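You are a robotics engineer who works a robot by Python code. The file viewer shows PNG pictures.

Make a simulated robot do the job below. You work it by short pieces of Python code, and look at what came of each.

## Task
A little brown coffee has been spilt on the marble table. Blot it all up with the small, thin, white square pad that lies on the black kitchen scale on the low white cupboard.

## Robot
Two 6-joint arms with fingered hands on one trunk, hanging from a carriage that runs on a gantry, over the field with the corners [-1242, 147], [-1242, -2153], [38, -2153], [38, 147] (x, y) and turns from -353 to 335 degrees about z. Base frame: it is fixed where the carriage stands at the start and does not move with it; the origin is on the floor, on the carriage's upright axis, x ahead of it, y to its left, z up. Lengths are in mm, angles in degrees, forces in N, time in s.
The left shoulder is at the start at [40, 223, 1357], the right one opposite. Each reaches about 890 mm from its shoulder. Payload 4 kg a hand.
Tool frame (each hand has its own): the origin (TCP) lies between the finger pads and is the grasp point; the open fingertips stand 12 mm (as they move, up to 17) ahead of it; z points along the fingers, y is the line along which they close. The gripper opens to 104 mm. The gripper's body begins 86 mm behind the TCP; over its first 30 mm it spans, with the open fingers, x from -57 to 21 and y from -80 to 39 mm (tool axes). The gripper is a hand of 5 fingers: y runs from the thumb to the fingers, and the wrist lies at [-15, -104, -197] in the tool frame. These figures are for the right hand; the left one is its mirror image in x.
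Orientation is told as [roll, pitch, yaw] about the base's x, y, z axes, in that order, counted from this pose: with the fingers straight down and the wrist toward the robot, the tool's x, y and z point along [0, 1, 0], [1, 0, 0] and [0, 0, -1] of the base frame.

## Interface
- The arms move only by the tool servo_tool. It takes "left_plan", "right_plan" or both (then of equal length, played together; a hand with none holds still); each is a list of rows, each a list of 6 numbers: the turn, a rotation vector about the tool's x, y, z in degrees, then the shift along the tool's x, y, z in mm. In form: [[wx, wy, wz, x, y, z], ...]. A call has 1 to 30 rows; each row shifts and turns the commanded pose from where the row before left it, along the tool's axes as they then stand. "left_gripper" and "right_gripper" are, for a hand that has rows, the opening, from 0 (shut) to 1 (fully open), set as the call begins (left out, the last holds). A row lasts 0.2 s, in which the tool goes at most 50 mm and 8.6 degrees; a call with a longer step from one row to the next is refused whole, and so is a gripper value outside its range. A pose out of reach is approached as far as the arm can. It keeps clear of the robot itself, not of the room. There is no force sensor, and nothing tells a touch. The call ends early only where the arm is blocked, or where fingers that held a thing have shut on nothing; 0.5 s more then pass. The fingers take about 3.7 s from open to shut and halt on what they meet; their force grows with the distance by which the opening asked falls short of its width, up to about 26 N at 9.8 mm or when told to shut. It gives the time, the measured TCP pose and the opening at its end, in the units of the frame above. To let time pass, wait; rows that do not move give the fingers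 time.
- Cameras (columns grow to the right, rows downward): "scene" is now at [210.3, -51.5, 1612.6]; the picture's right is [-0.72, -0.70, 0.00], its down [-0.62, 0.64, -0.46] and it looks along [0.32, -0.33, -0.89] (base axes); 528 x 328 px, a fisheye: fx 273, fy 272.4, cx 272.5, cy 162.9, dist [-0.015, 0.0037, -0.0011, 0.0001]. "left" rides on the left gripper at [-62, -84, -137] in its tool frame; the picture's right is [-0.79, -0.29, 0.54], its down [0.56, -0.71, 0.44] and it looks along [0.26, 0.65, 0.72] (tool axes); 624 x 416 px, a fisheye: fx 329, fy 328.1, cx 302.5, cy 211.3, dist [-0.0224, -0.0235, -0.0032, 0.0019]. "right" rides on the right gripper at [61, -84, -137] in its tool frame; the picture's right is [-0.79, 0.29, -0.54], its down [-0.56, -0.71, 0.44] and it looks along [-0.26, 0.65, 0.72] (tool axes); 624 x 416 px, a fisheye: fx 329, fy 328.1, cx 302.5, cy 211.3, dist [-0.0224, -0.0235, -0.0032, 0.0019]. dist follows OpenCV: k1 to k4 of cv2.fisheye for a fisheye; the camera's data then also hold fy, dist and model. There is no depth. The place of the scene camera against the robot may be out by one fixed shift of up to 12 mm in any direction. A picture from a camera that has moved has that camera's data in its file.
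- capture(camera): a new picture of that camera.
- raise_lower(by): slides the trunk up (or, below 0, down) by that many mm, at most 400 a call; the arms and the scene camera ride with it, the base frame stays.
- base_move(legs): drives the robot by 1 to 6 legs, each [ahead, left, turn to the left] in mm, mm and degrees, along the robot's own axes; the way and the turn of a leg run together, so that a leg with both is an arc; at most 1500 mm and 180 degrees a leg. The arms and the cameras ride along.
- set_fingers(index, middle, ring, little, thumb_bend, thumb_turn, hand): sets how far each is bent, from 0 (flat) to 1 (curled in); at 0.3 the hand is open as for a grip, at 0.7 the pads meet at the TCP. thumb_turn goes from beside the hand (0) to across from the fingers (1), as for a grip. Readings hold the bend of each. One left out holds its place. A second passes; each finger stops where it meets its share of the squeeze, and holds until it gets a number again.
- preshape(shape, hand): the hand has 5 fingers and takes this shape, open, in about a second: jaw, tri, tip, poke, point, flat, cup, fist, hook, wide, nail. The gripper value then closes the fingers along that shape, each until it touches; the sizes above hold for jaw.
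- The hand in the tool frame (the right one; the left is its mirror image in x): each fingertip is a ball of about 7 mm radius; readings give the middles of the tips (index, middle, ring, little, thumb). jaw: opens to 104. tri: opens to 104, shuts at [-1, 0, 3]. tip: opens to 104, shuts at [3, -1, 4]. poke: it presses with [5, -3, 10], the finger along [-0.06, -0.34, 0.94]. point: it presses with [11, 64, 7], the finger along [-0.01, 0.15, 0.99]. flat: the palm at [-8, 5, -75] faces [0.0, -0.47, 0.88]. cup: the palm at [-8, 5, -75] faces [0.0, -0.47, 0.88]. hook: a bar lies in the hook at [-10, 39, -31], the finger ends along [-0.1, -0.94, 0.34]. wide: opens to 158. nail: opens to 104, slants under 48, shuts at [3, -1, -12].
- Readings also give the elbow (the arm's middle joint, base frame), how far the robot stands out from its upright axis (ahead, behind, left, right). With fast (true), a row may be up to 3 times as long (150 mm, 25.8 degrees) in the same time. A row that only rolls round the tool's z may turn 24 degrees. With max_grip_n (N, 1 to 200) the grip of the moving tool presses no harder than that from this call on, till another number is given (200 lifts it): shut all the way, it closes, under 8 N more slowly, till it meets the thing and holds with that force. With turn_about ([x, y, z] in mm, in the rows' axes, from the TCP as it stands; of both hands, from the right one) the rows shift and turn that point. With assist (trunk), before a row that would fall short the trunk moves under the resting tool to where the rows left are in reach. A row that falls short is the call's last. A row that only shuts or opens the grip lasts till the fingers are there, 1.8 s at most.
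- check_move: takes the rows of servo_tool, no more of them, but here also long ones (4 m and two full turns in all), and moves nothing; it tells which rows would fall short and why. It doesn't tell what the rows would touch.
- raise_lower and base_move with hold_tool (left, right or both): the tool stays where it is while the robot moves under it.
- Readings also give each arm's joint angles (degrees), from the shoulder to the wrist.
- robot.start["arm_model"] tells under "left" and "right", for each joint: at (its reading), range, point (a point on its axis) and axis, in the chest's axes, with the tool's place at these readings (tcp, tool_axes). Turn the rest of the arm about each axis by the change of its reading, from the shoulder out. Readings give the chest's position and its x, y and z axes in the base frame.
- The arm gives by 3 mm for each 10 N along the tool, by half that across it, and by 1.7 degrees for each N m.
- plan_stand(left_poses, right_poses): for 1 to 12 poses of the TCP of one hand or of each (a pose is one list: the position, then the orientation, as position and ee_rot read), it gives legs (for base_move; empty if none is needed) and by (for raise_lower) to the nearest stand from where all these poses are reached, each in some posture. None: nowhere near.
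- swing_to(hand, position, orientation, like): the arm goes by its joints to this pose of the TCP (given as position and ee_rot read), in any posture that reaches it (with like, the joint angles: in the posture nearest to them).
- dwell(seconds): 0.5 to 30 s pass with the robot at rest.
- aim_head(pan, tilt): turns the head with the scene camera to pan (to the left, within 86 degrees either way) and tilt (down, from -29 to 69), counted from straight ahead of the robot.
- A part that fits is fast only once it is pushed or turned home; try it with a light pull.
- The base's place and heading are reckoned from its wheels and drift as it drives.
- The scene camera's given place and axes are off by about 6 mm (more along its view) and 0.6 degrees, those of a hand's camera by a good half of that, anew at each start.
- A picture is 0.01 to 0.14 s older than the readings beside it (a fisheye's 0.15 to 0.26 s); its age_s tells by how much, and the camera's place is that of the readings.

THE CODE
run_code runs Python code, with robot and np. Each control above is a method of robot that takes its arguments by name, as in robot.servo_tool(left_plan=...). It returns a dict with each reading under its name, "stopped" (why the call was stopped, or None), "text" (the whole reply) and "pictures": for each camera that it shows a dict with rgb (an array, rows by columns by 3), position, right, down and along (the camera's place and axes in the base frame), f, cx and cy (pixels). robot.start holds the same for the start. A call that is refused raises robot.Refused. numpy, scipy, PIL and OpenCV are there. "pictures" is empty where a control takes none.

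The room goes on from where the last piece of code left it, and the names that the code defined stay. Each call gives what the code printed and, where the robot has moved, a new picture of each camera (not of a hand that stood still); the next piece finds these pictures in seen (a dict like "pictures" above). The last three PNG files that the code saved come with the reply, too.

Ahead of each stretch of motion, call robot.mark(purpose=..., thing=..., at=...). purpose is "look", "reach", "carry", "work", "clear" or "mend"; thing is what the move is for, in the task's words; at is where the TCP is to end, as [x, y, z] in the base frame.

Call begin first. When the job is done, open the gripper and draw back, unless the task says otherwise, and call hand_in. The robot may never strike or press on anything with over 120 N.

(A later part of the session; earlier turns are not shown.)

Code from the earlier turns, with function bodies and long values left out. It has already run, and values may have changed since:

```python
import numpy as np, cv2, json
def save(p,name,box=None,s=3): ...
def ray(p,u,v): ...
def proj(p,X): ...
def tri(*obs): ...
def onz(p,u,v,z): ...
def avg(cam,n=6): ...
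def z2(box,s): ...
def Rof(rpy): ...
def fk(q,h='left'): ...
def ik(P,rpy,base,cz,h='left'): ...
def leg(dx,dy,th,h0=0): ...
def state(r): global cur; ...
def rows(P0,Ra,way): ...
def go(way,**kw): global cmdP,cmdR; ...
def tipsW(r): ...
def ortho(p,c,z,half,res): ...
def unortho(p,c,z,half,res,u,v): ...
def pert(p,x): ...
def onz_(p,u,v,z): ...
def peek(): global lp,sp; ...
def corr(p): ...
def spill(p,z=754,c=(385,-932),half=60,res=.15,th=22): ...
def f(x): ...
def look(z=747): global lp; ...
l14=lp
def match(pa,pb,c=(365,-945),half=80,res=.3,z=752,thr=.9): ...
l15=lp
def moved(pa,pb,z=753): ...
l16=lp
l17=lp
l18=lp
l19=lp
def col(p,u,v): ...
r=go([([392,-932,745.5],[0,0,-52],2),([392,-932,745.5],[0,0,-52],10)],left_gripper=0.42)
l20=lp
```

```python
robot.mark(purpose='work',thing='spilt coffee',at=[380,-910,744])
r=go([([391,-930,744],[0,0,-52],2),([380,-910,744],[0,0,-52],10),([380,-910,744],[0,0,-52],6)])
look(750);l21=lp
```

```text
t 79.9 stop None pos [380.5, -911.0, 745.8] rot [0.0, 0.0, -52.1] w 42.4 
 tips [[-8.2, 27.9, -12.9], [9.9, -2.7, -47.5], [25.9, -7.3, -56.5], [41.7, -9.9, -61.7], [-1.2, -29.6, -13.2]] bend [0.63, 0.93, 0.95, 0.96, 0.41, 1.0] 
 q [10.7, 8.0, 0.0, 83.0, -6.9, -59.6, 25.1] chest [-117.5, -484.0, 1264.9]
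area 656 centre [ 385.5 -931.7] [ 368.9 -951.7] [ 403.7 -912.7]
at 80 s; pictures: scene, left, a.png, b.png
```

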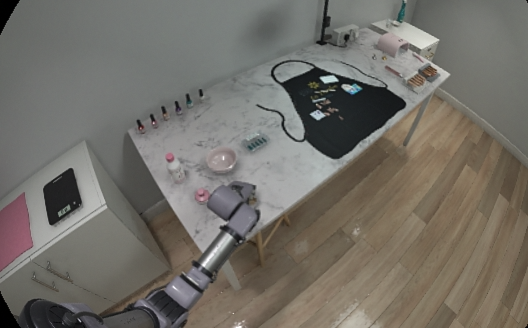

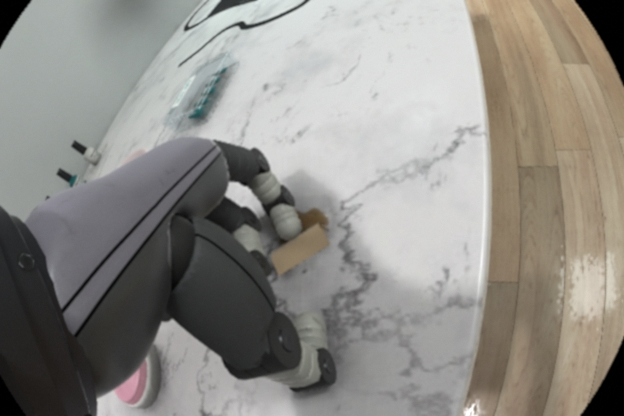

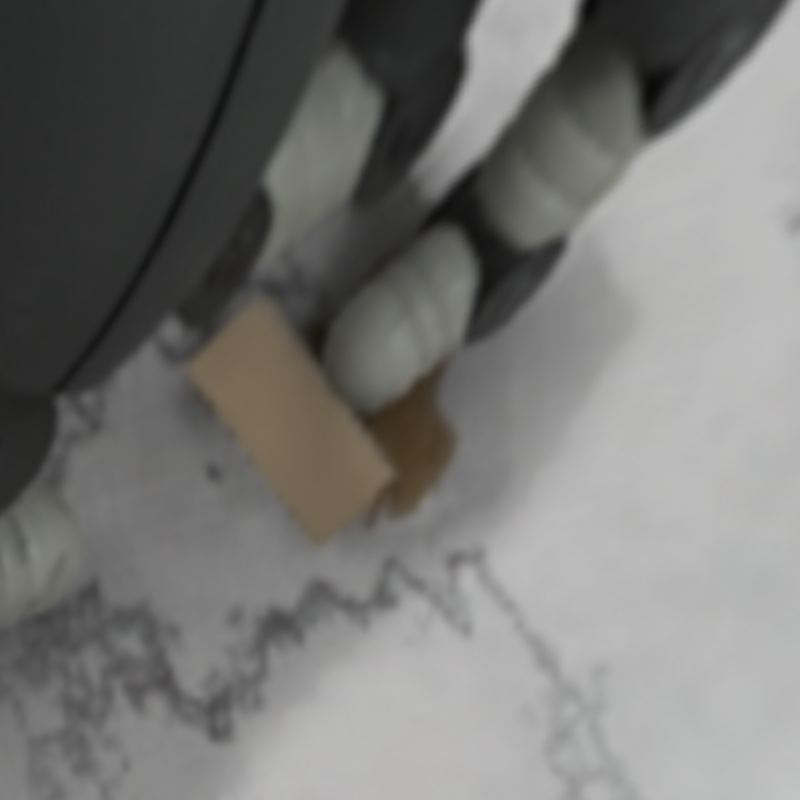

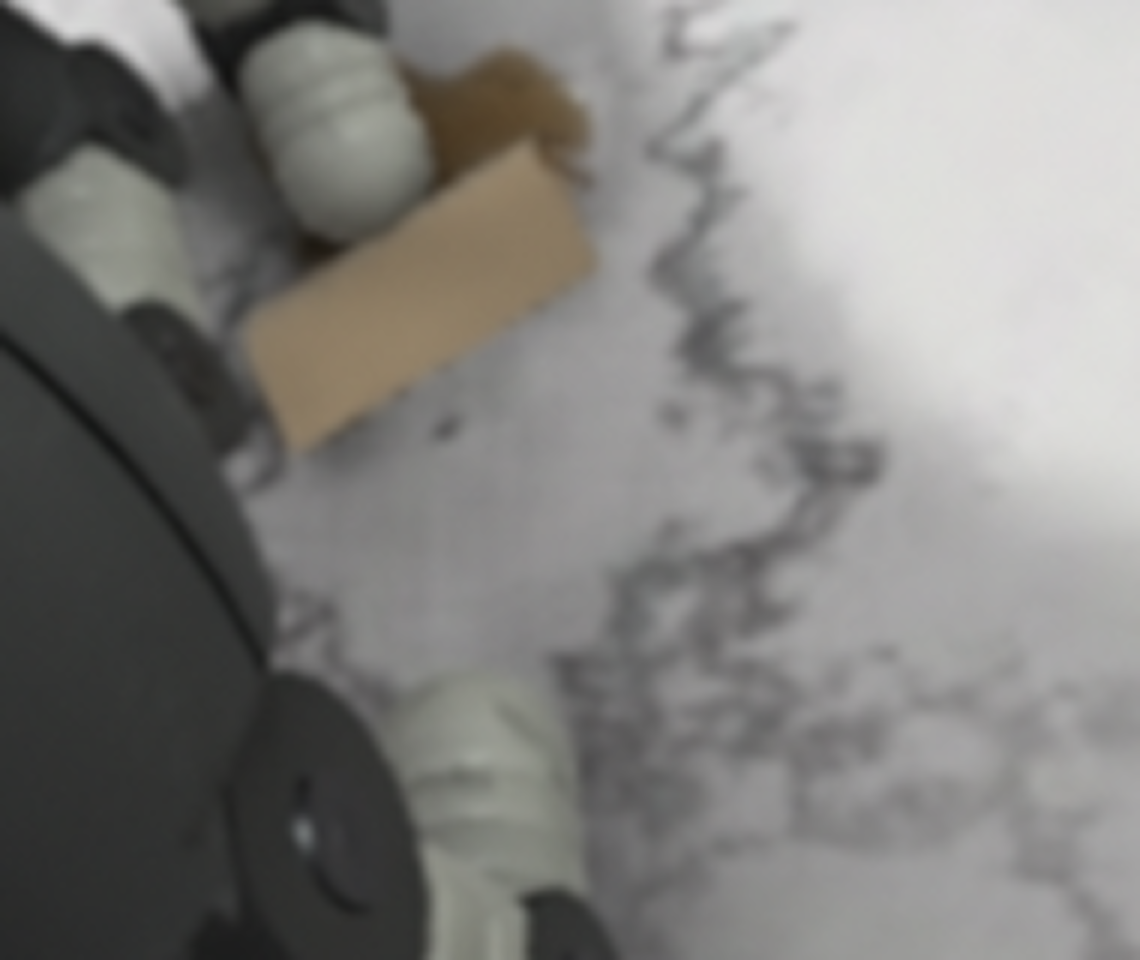

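```python
r=robot.dwell(seconds=6);state(r)
look(750);l22=lp
def strip(ps,name='c.png',c=(388,-937),half=38,res=.2):
    save(np.clip(1.35*np.hstack([ortho(corr(p),c,750,half,res) for p in ps]),0,255),name,s=1)
strip([l19,l20,l21,l22])
```

```text
t 85.9 stop None pos [380.5, -911.0, 746.2] rot [-0.1, 0.0, -52.0] w 42.1 
 tips [[-8.2, 27.9, -12.9], [9.9, -2.7, -47.5], [25.9, -7.3, -56.5], [41.7, -9.9, -61.7], [-1.2, -29.6, -13.2]] bend [0.63, 0.93, 0.95, 0.96, 0.4, 1.0] 
 q [10.7, 8.0, 0.0, 83.1, -6.9, -59.6, 25.1] chest [-117.5, -484.0, 1264.9]
area 653 centre [ 385.6 -931.6] [ 368.9 -951.1] [ 403.9 -912.9]
at 86 s; pictures: scene, a.png, b.png, c.png
```

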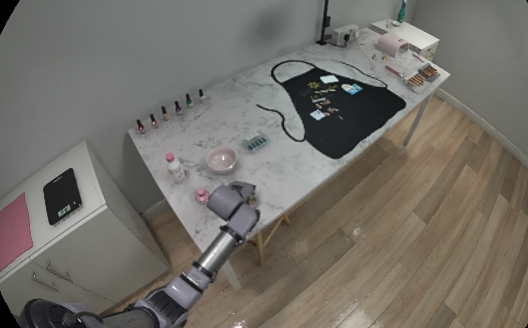

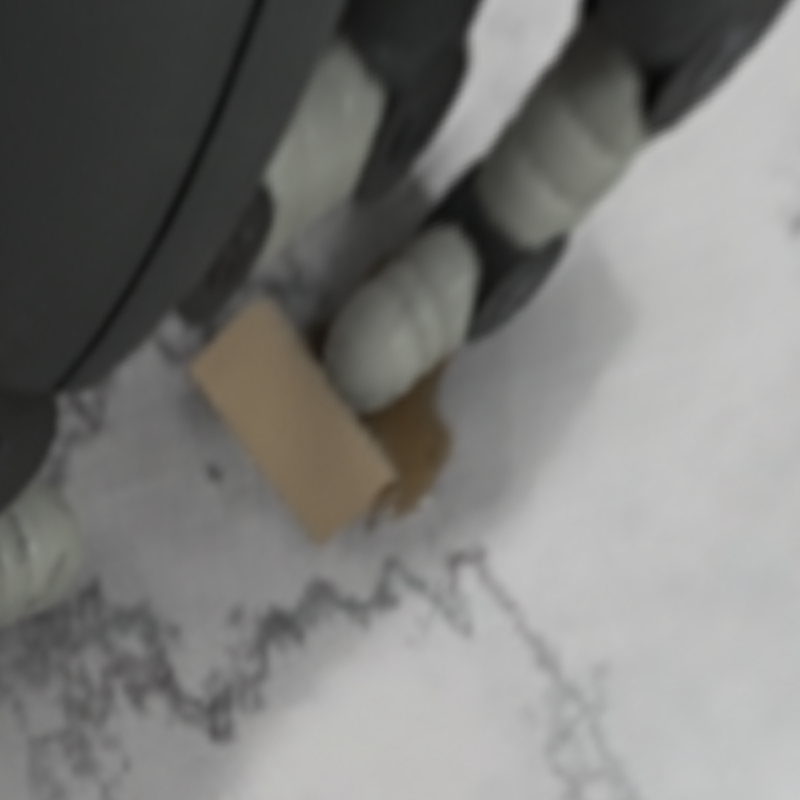

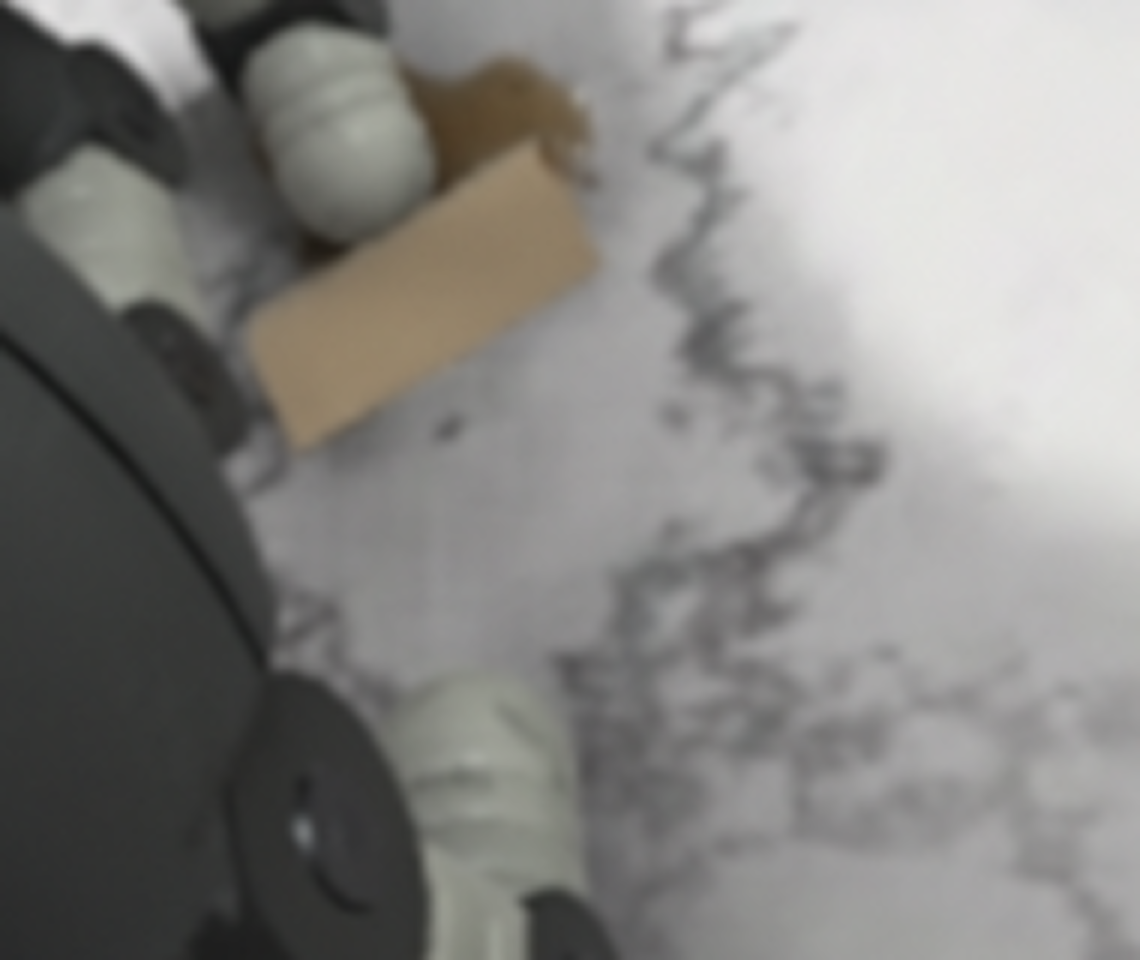

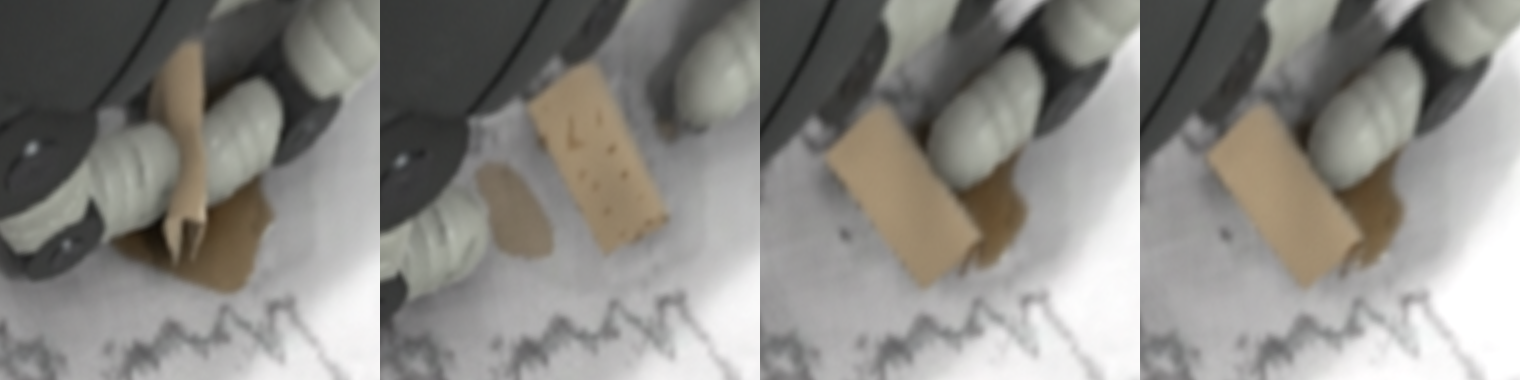

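```python
robot.mark(purpose='work',thing='spilt coffee',at=[396,-934,748])
r=go([([382,-912.5,749.5],[0,0,-52],2),([396,-934,748],[0,0,-52],4)])
l23=avg('left')
r=robot.dwell(seconds=4)
look(750);l24=lp
strip([l20,l22,l23,l24])
```

```text
t 87.5 stop None pos [396.3, -935.5, 749.1] rot [-0.1, 0.0, -52.0] w 42.4 
 tips [[-8.2, 27.9, -12.9], [9.9, -2.7, -47.5], [25.9, -7.3, -56.5], [41.7, -9.9, -61.7], [-1.2, -29.6, -13.2]] bend [0.63, 0.93, 0.95, 0.96, 0.4, 1.0] 
 q [16.0, 8.5, 0.0, 76.7, -6.0, -58.5, 24.3] chest [-117.6, -483.9, 1264.9]
area 922 centre [ 390.8 -937. ] [ 369.4 -953.2] [ 411.7 -916.6]
at 92 s; pictures: scene, left, a.png, b.png, c.png
```

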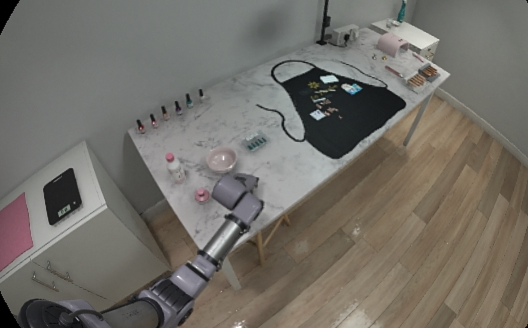

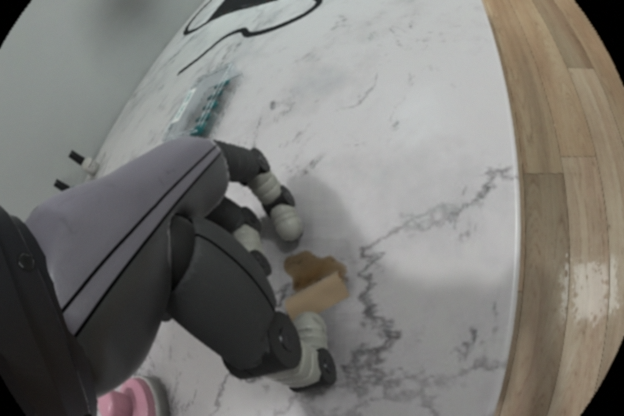

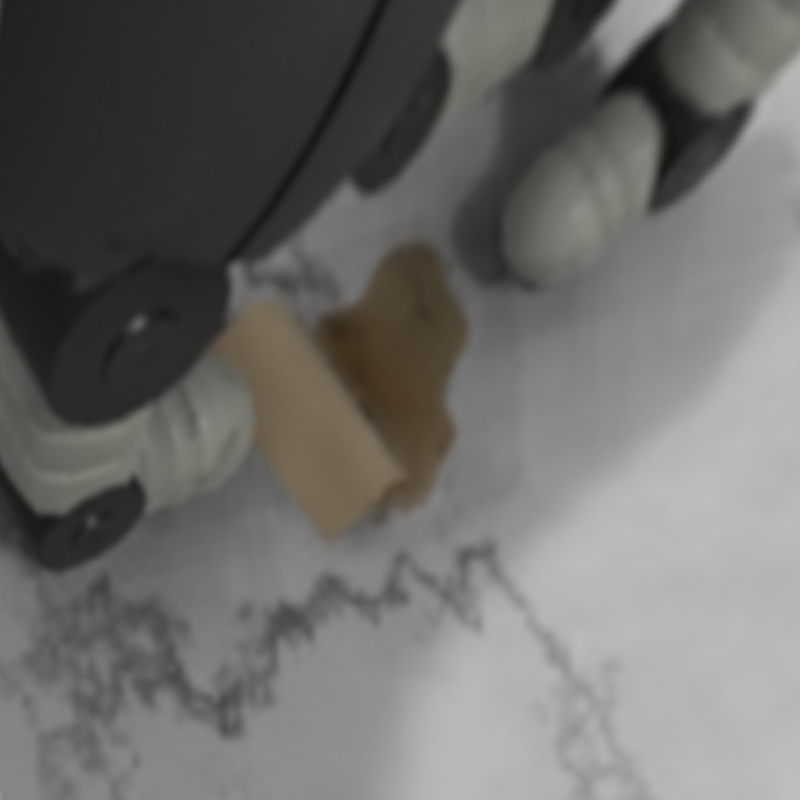

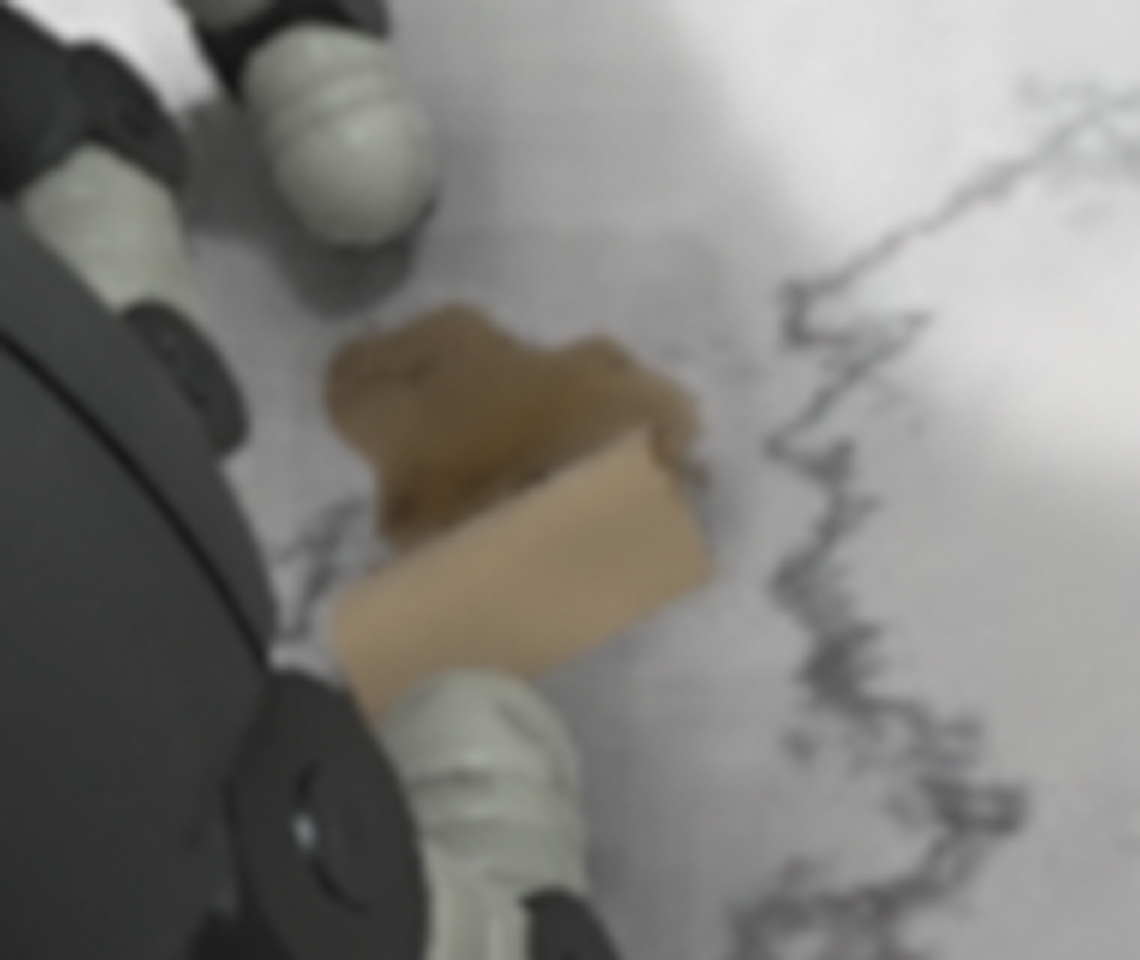

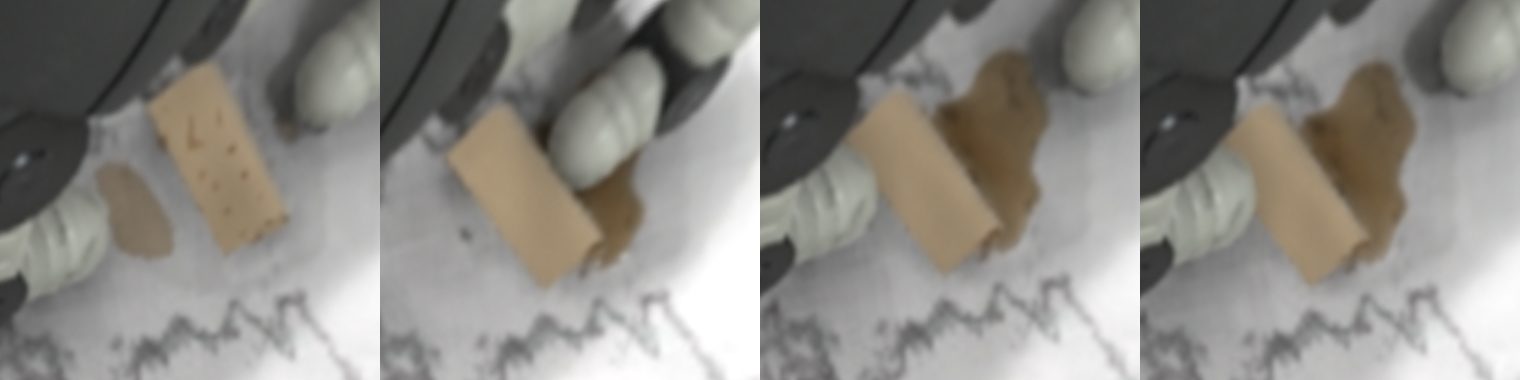

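```python
robot.mark(purpose='work',thing='spilt coffee',at=[405,-947,744.3])
r=go([([397,-933.5,744.3],[0,-1.5,-52],2),([405,-947,744.3],[0,-1.5,-52],8)])
look(750);l25=lp
r=robot.dwell(seconds=1);l26=avg('left')
r=robot.dwell(seconds=3);l27=avg('left')
strip([l24,l25,l26,l27])
```

```text
t 93.9 stop None pos [403.7, -947.0, 746.3] rot [0.0, -1.6, -52.1] w 42.7 
 tips [[-8.2, 27.9, -12.9], [9.9, -2.7, -47.5], [25.9, -7.3, -56.5], [41.7, -9.9, -61.7], [-1.2, -29.6, -13.2]] bend [0.63, 0.93, 0.95, 0.96, 0.4, 1.0] 
 q [17.8, 8.4, 0.0, 72.8, -7.1, -54.9, 24.6] chest [-117.5, -483.8, 1264.9]
area 567 centre [ 392.8 -941.8] [ 372.8 -952.9] [ 410.2 -929.5]
at 98 s; pictures: scene, left, a.png, b.png, c.png
```

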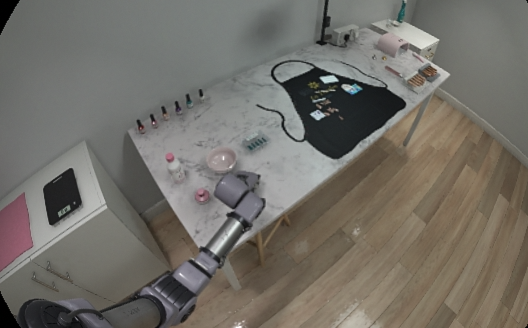

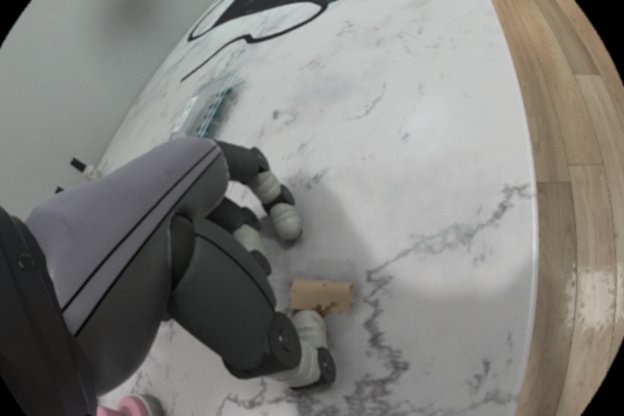

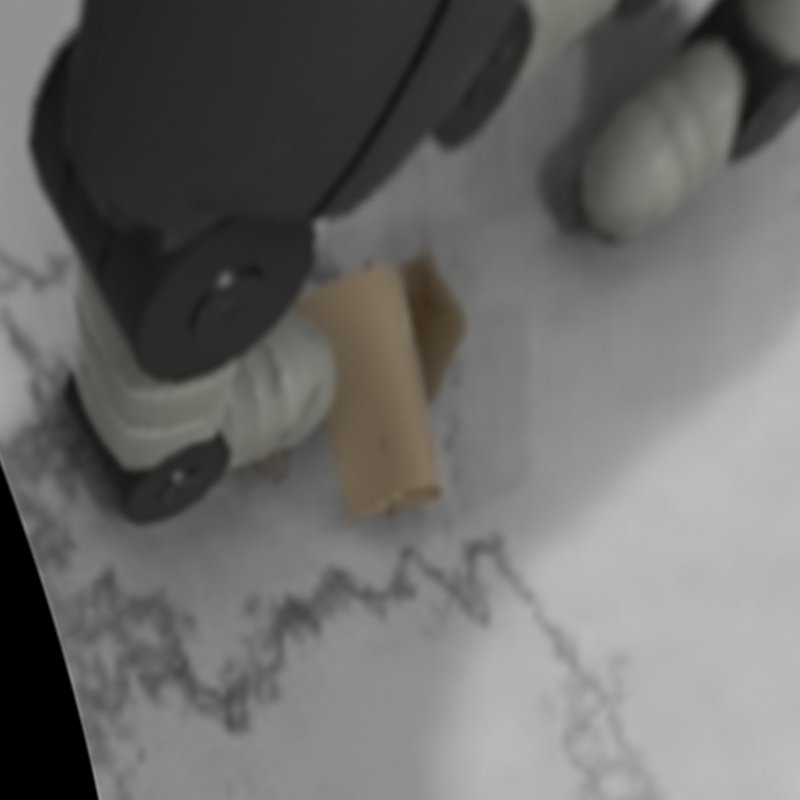

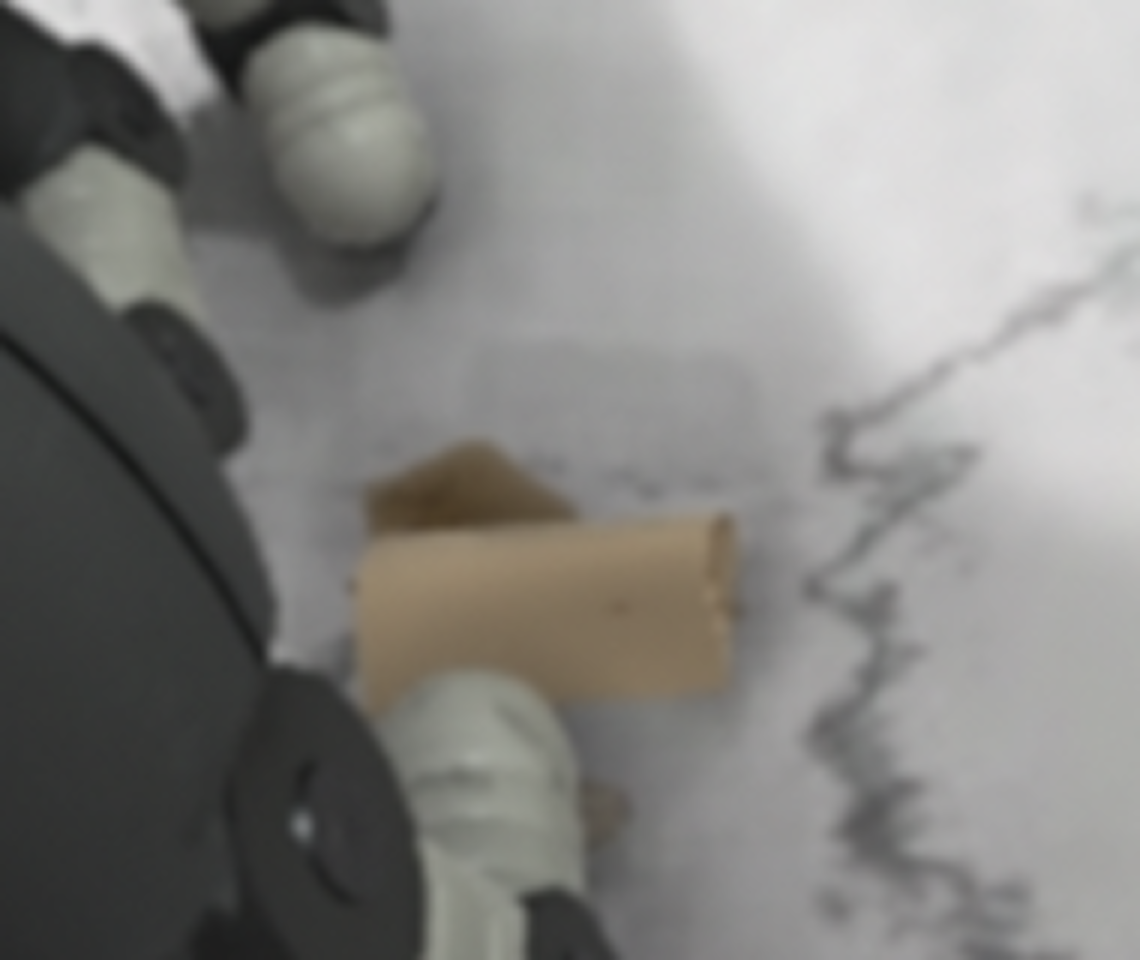

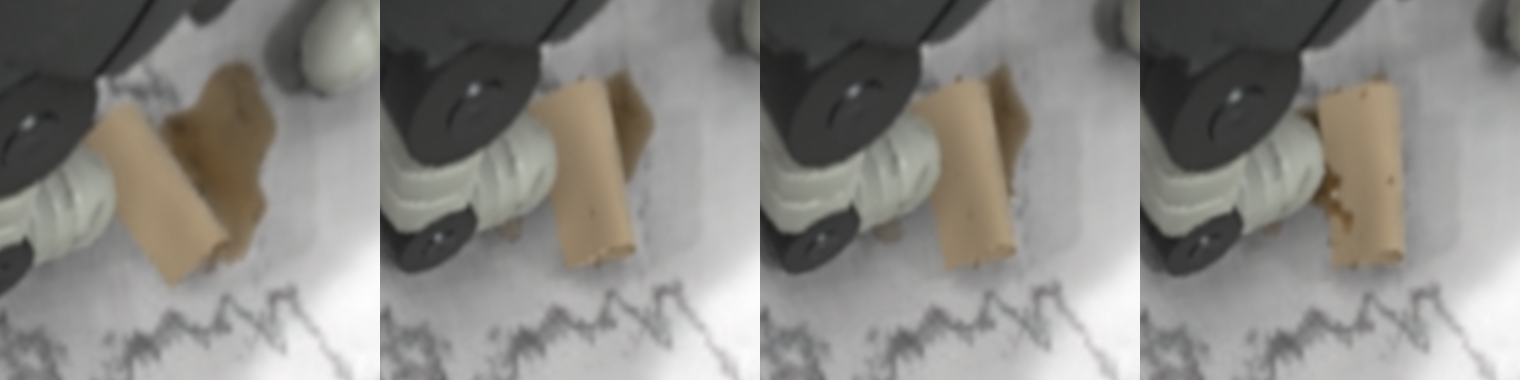

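```python
seq=[l27]
for s_ in (4,6,10):
    r=robot.dwell(seconds=s_);seq.append(avg('left'))
state(r);look(750);l28=lp
strip(seq,half=30,res=.15)
```

```text
t 117.9 stop None pos [402.9, -948.2, 745.6] rot [0.0, -1.6, -52.1] w 42.9 
 tips [[-9.0, 28.5, -12.2], [9.9, -2.7, -47.5], [25.9, -7.3, -56.5], [41.7, -9.9, -61.7], [-0.5, -27.5, -14.2]] bend [0.63, 0.93, 0.95, 0.96, 0.41, 1.0] 
 q [17.8, 8.3, 0.0, 72.6, -7.2, -54.7, 24.7] chest [-117.5, -484.4, 1264.6]
area 554 centre [ 390.1 -943. ] [ 372.8 -951.4] [ 409.  -929.7]
at 118 s; pictures: scene, a.png, b.png, c.png
```

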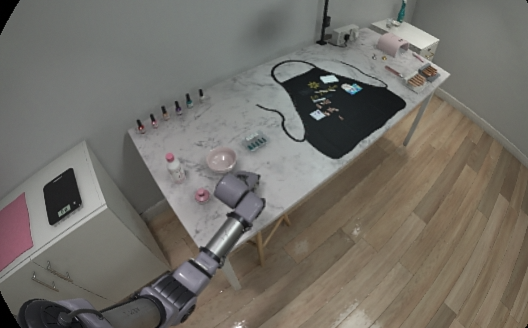

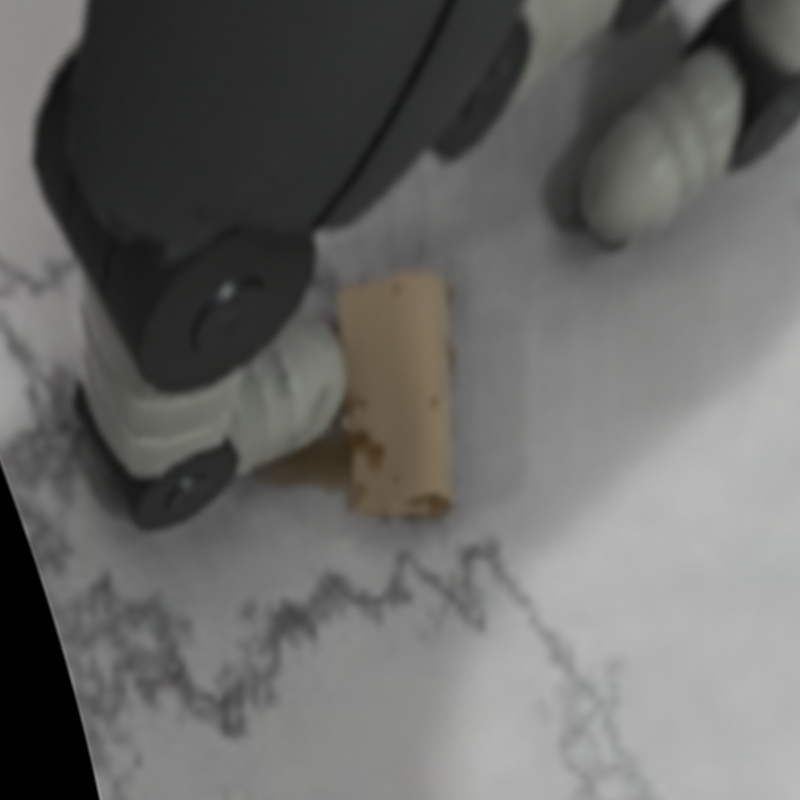

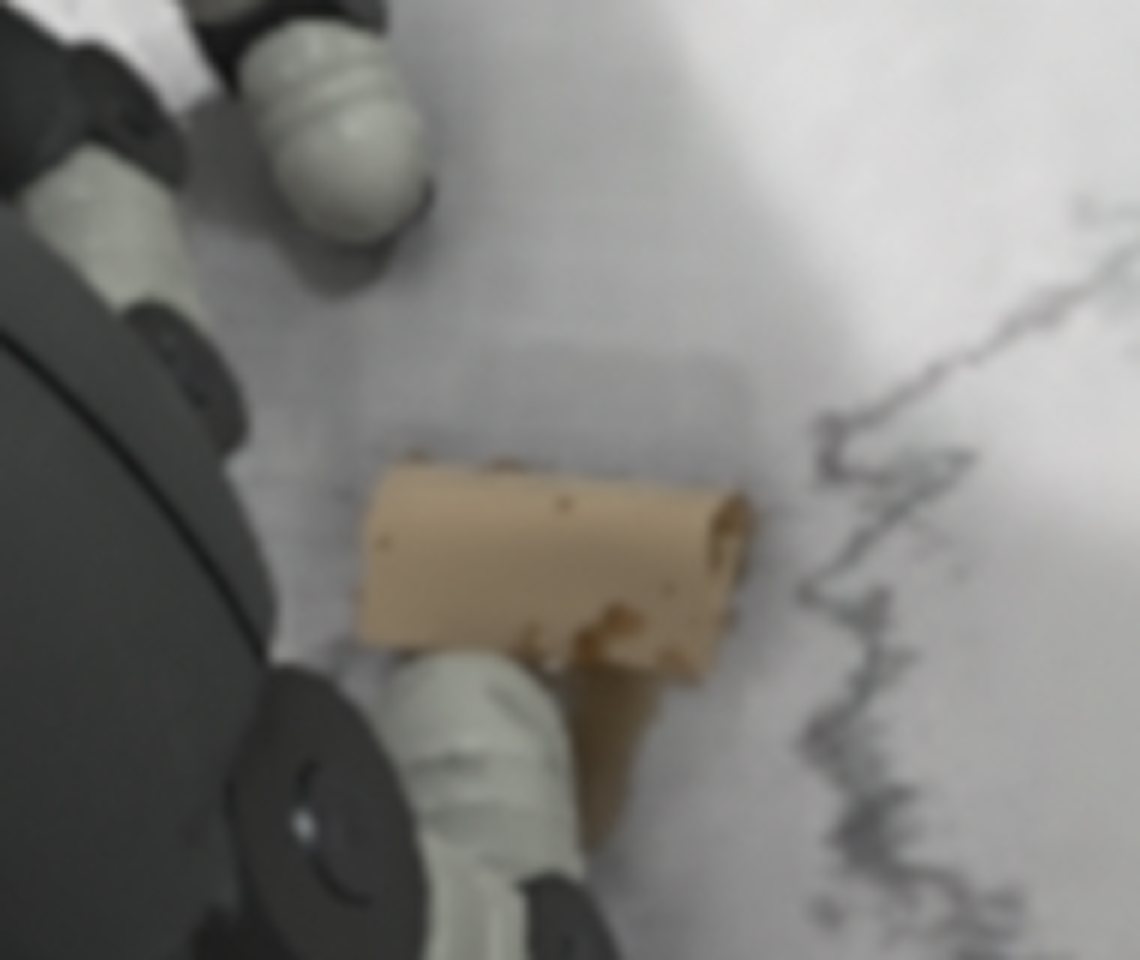

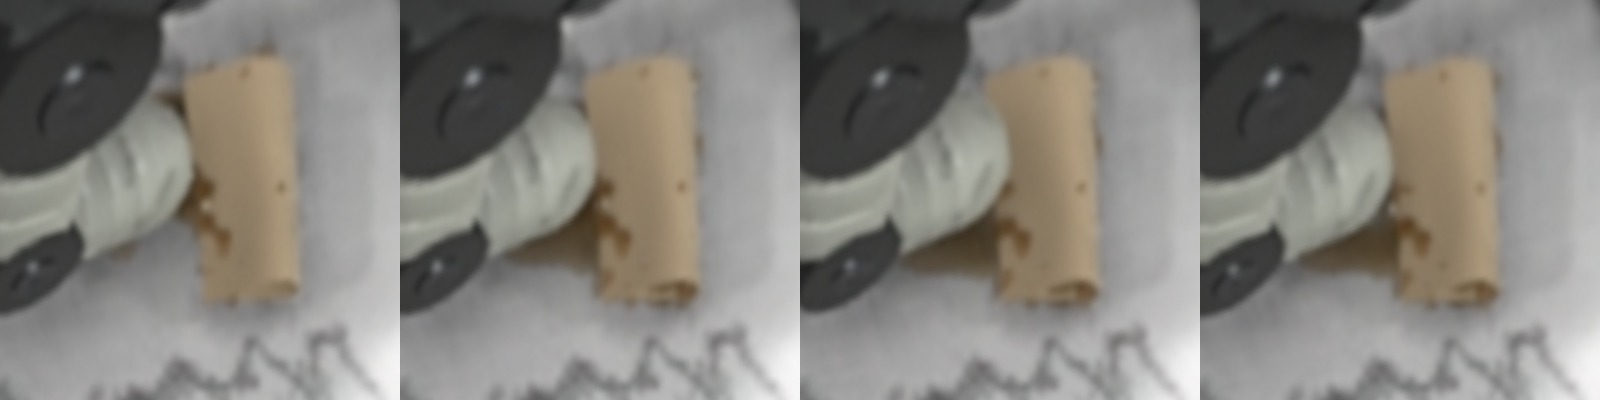

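```python
robot.mark(purpose='work',thing='spilt coffee',at=[392,-933,750])
r=go([([403,-944,750],[0,-1,-53],2),([392,-933,750],[0,0,-60],3)])
seq=[avg('left')]
for s_ in (2,4,8):
    r=robot.dwell(seconds=s_);seq.append(avg('left'))
state(r);look(750);l29=lp
strip(seq,half=30,res=.15)
```

```text
t 119.4 stop None pos [391.2, -933.0, 749.2] rot [-0.2, -0.3, -59.8] w 43.0 
 tips [[-9.0, 28.5, -12.2], [9.9, -2.7, -47.5], [25.9, -7.3, -56.5], [41.7, -9.9, -61.7], [-0.6, -29.6, -14.5]] bend [0.63, 0.93, 0.95, 0.96, 0.41, 1.0] 
 q [14.8, 10.0, 0.0, 79.1, 0.7, -57.8, 15.2] chest [-117.5, -484.5, 1264.6]
t 133.4 stop None pos [391.3, -932.9, 749.0] rot [-0.2, -0.2, -59.7] w 43.0 
 tips [[-9.0, 28.5, -12.2], [9.9, -2.7, -47.5], [25.9, -7.3, -56.5], [41.7, -9.9, -61.7], [-0.6, -29.6, -14.5]] bend [0.63, 0.93, 0.95, 0.96, 0.41, 1.0] 
 q [14.8, 10.0, 0.0, 79.0, 0.7, -57.8, 15.3] chest [-117.5, -484.5, 1264.6]
area 793 centre [ 387.9 -939.6] [ 370.9 -952.2] [ 407.5 -922.3]
at 133 s; pictures: scene, left, a.png, b.png, c.png
```

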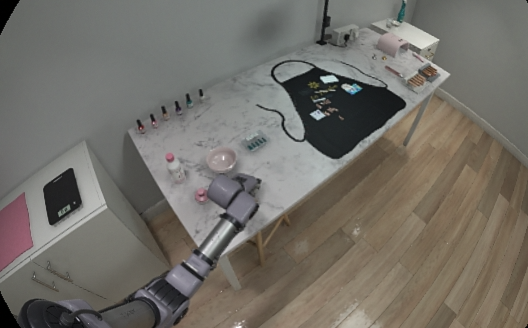

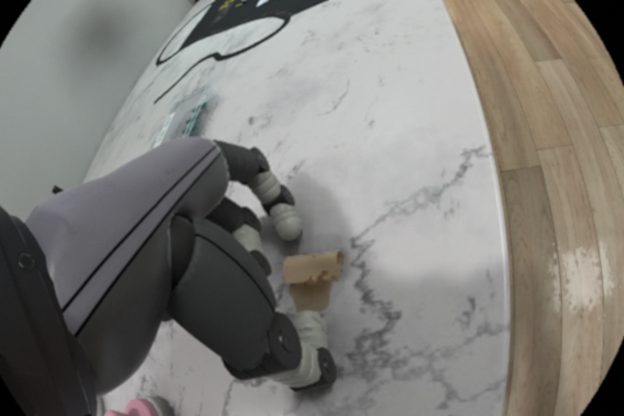

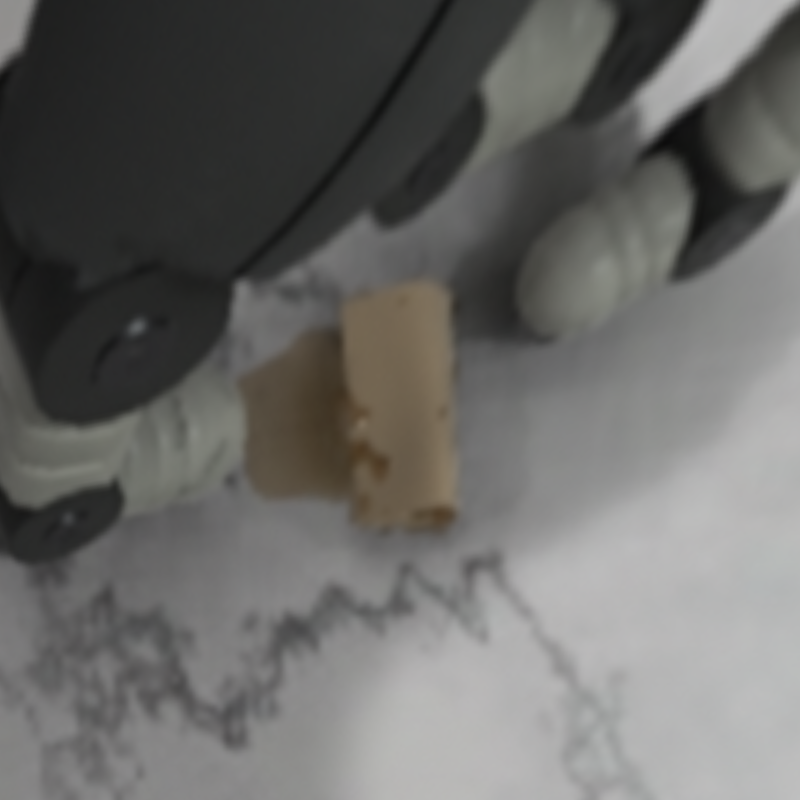

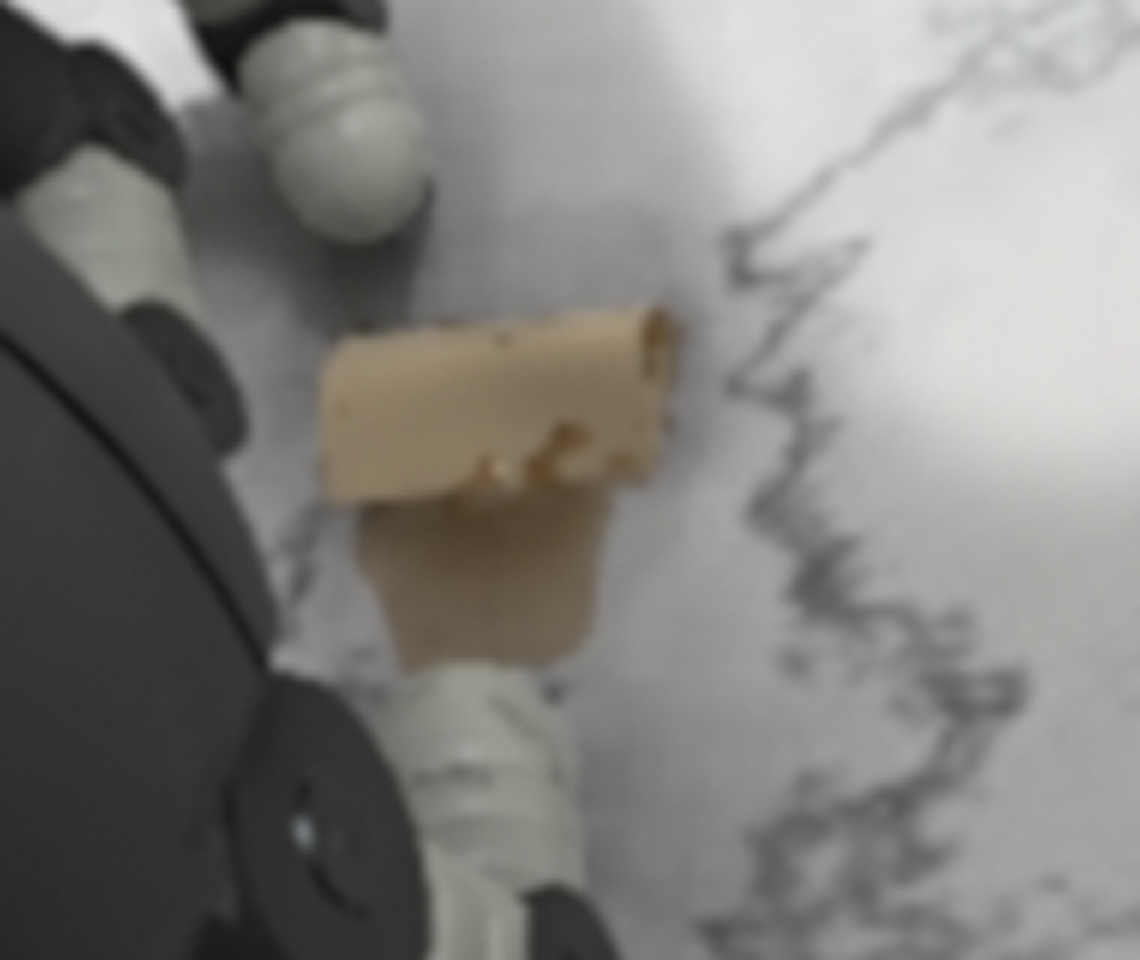

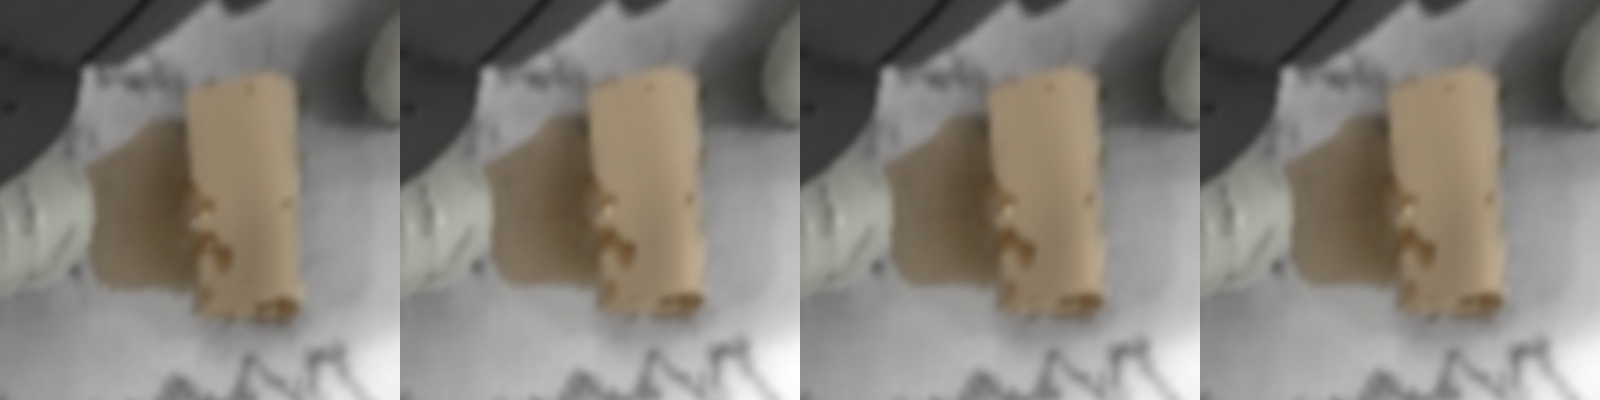

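```python
l29=avg('left',20)
def crop(p,X,h=42,s=9):
    u,v=proj(corr(p),X).round().astype(int)
    im=p['rgb'][v-h:v+h,u-h:u+h].astype(np.float32)
    im=im+1.2*(im-cv2.GaussianBlur(im,(0,0),1.3))
    return cv2.resize(np.clip((im-25)*1.9,0,255),None,fx=s,fy=s,interpolation=cv2.INTER_CUBIC).clip(0,255)
X=[390,-940,750]
save(np.hstack([crop(l20,X),crop(l24,X)]),'a.png',s=1)
save(np.hstack([crop(l26,X),crop(l27,X)]),'b.png',s=1)
save(np.hstack([crop(l28,X),crop(l29,X)]),'c.png',s=1)
```

```text
at 133 s; pictures: a.png, b.png, c.png
```

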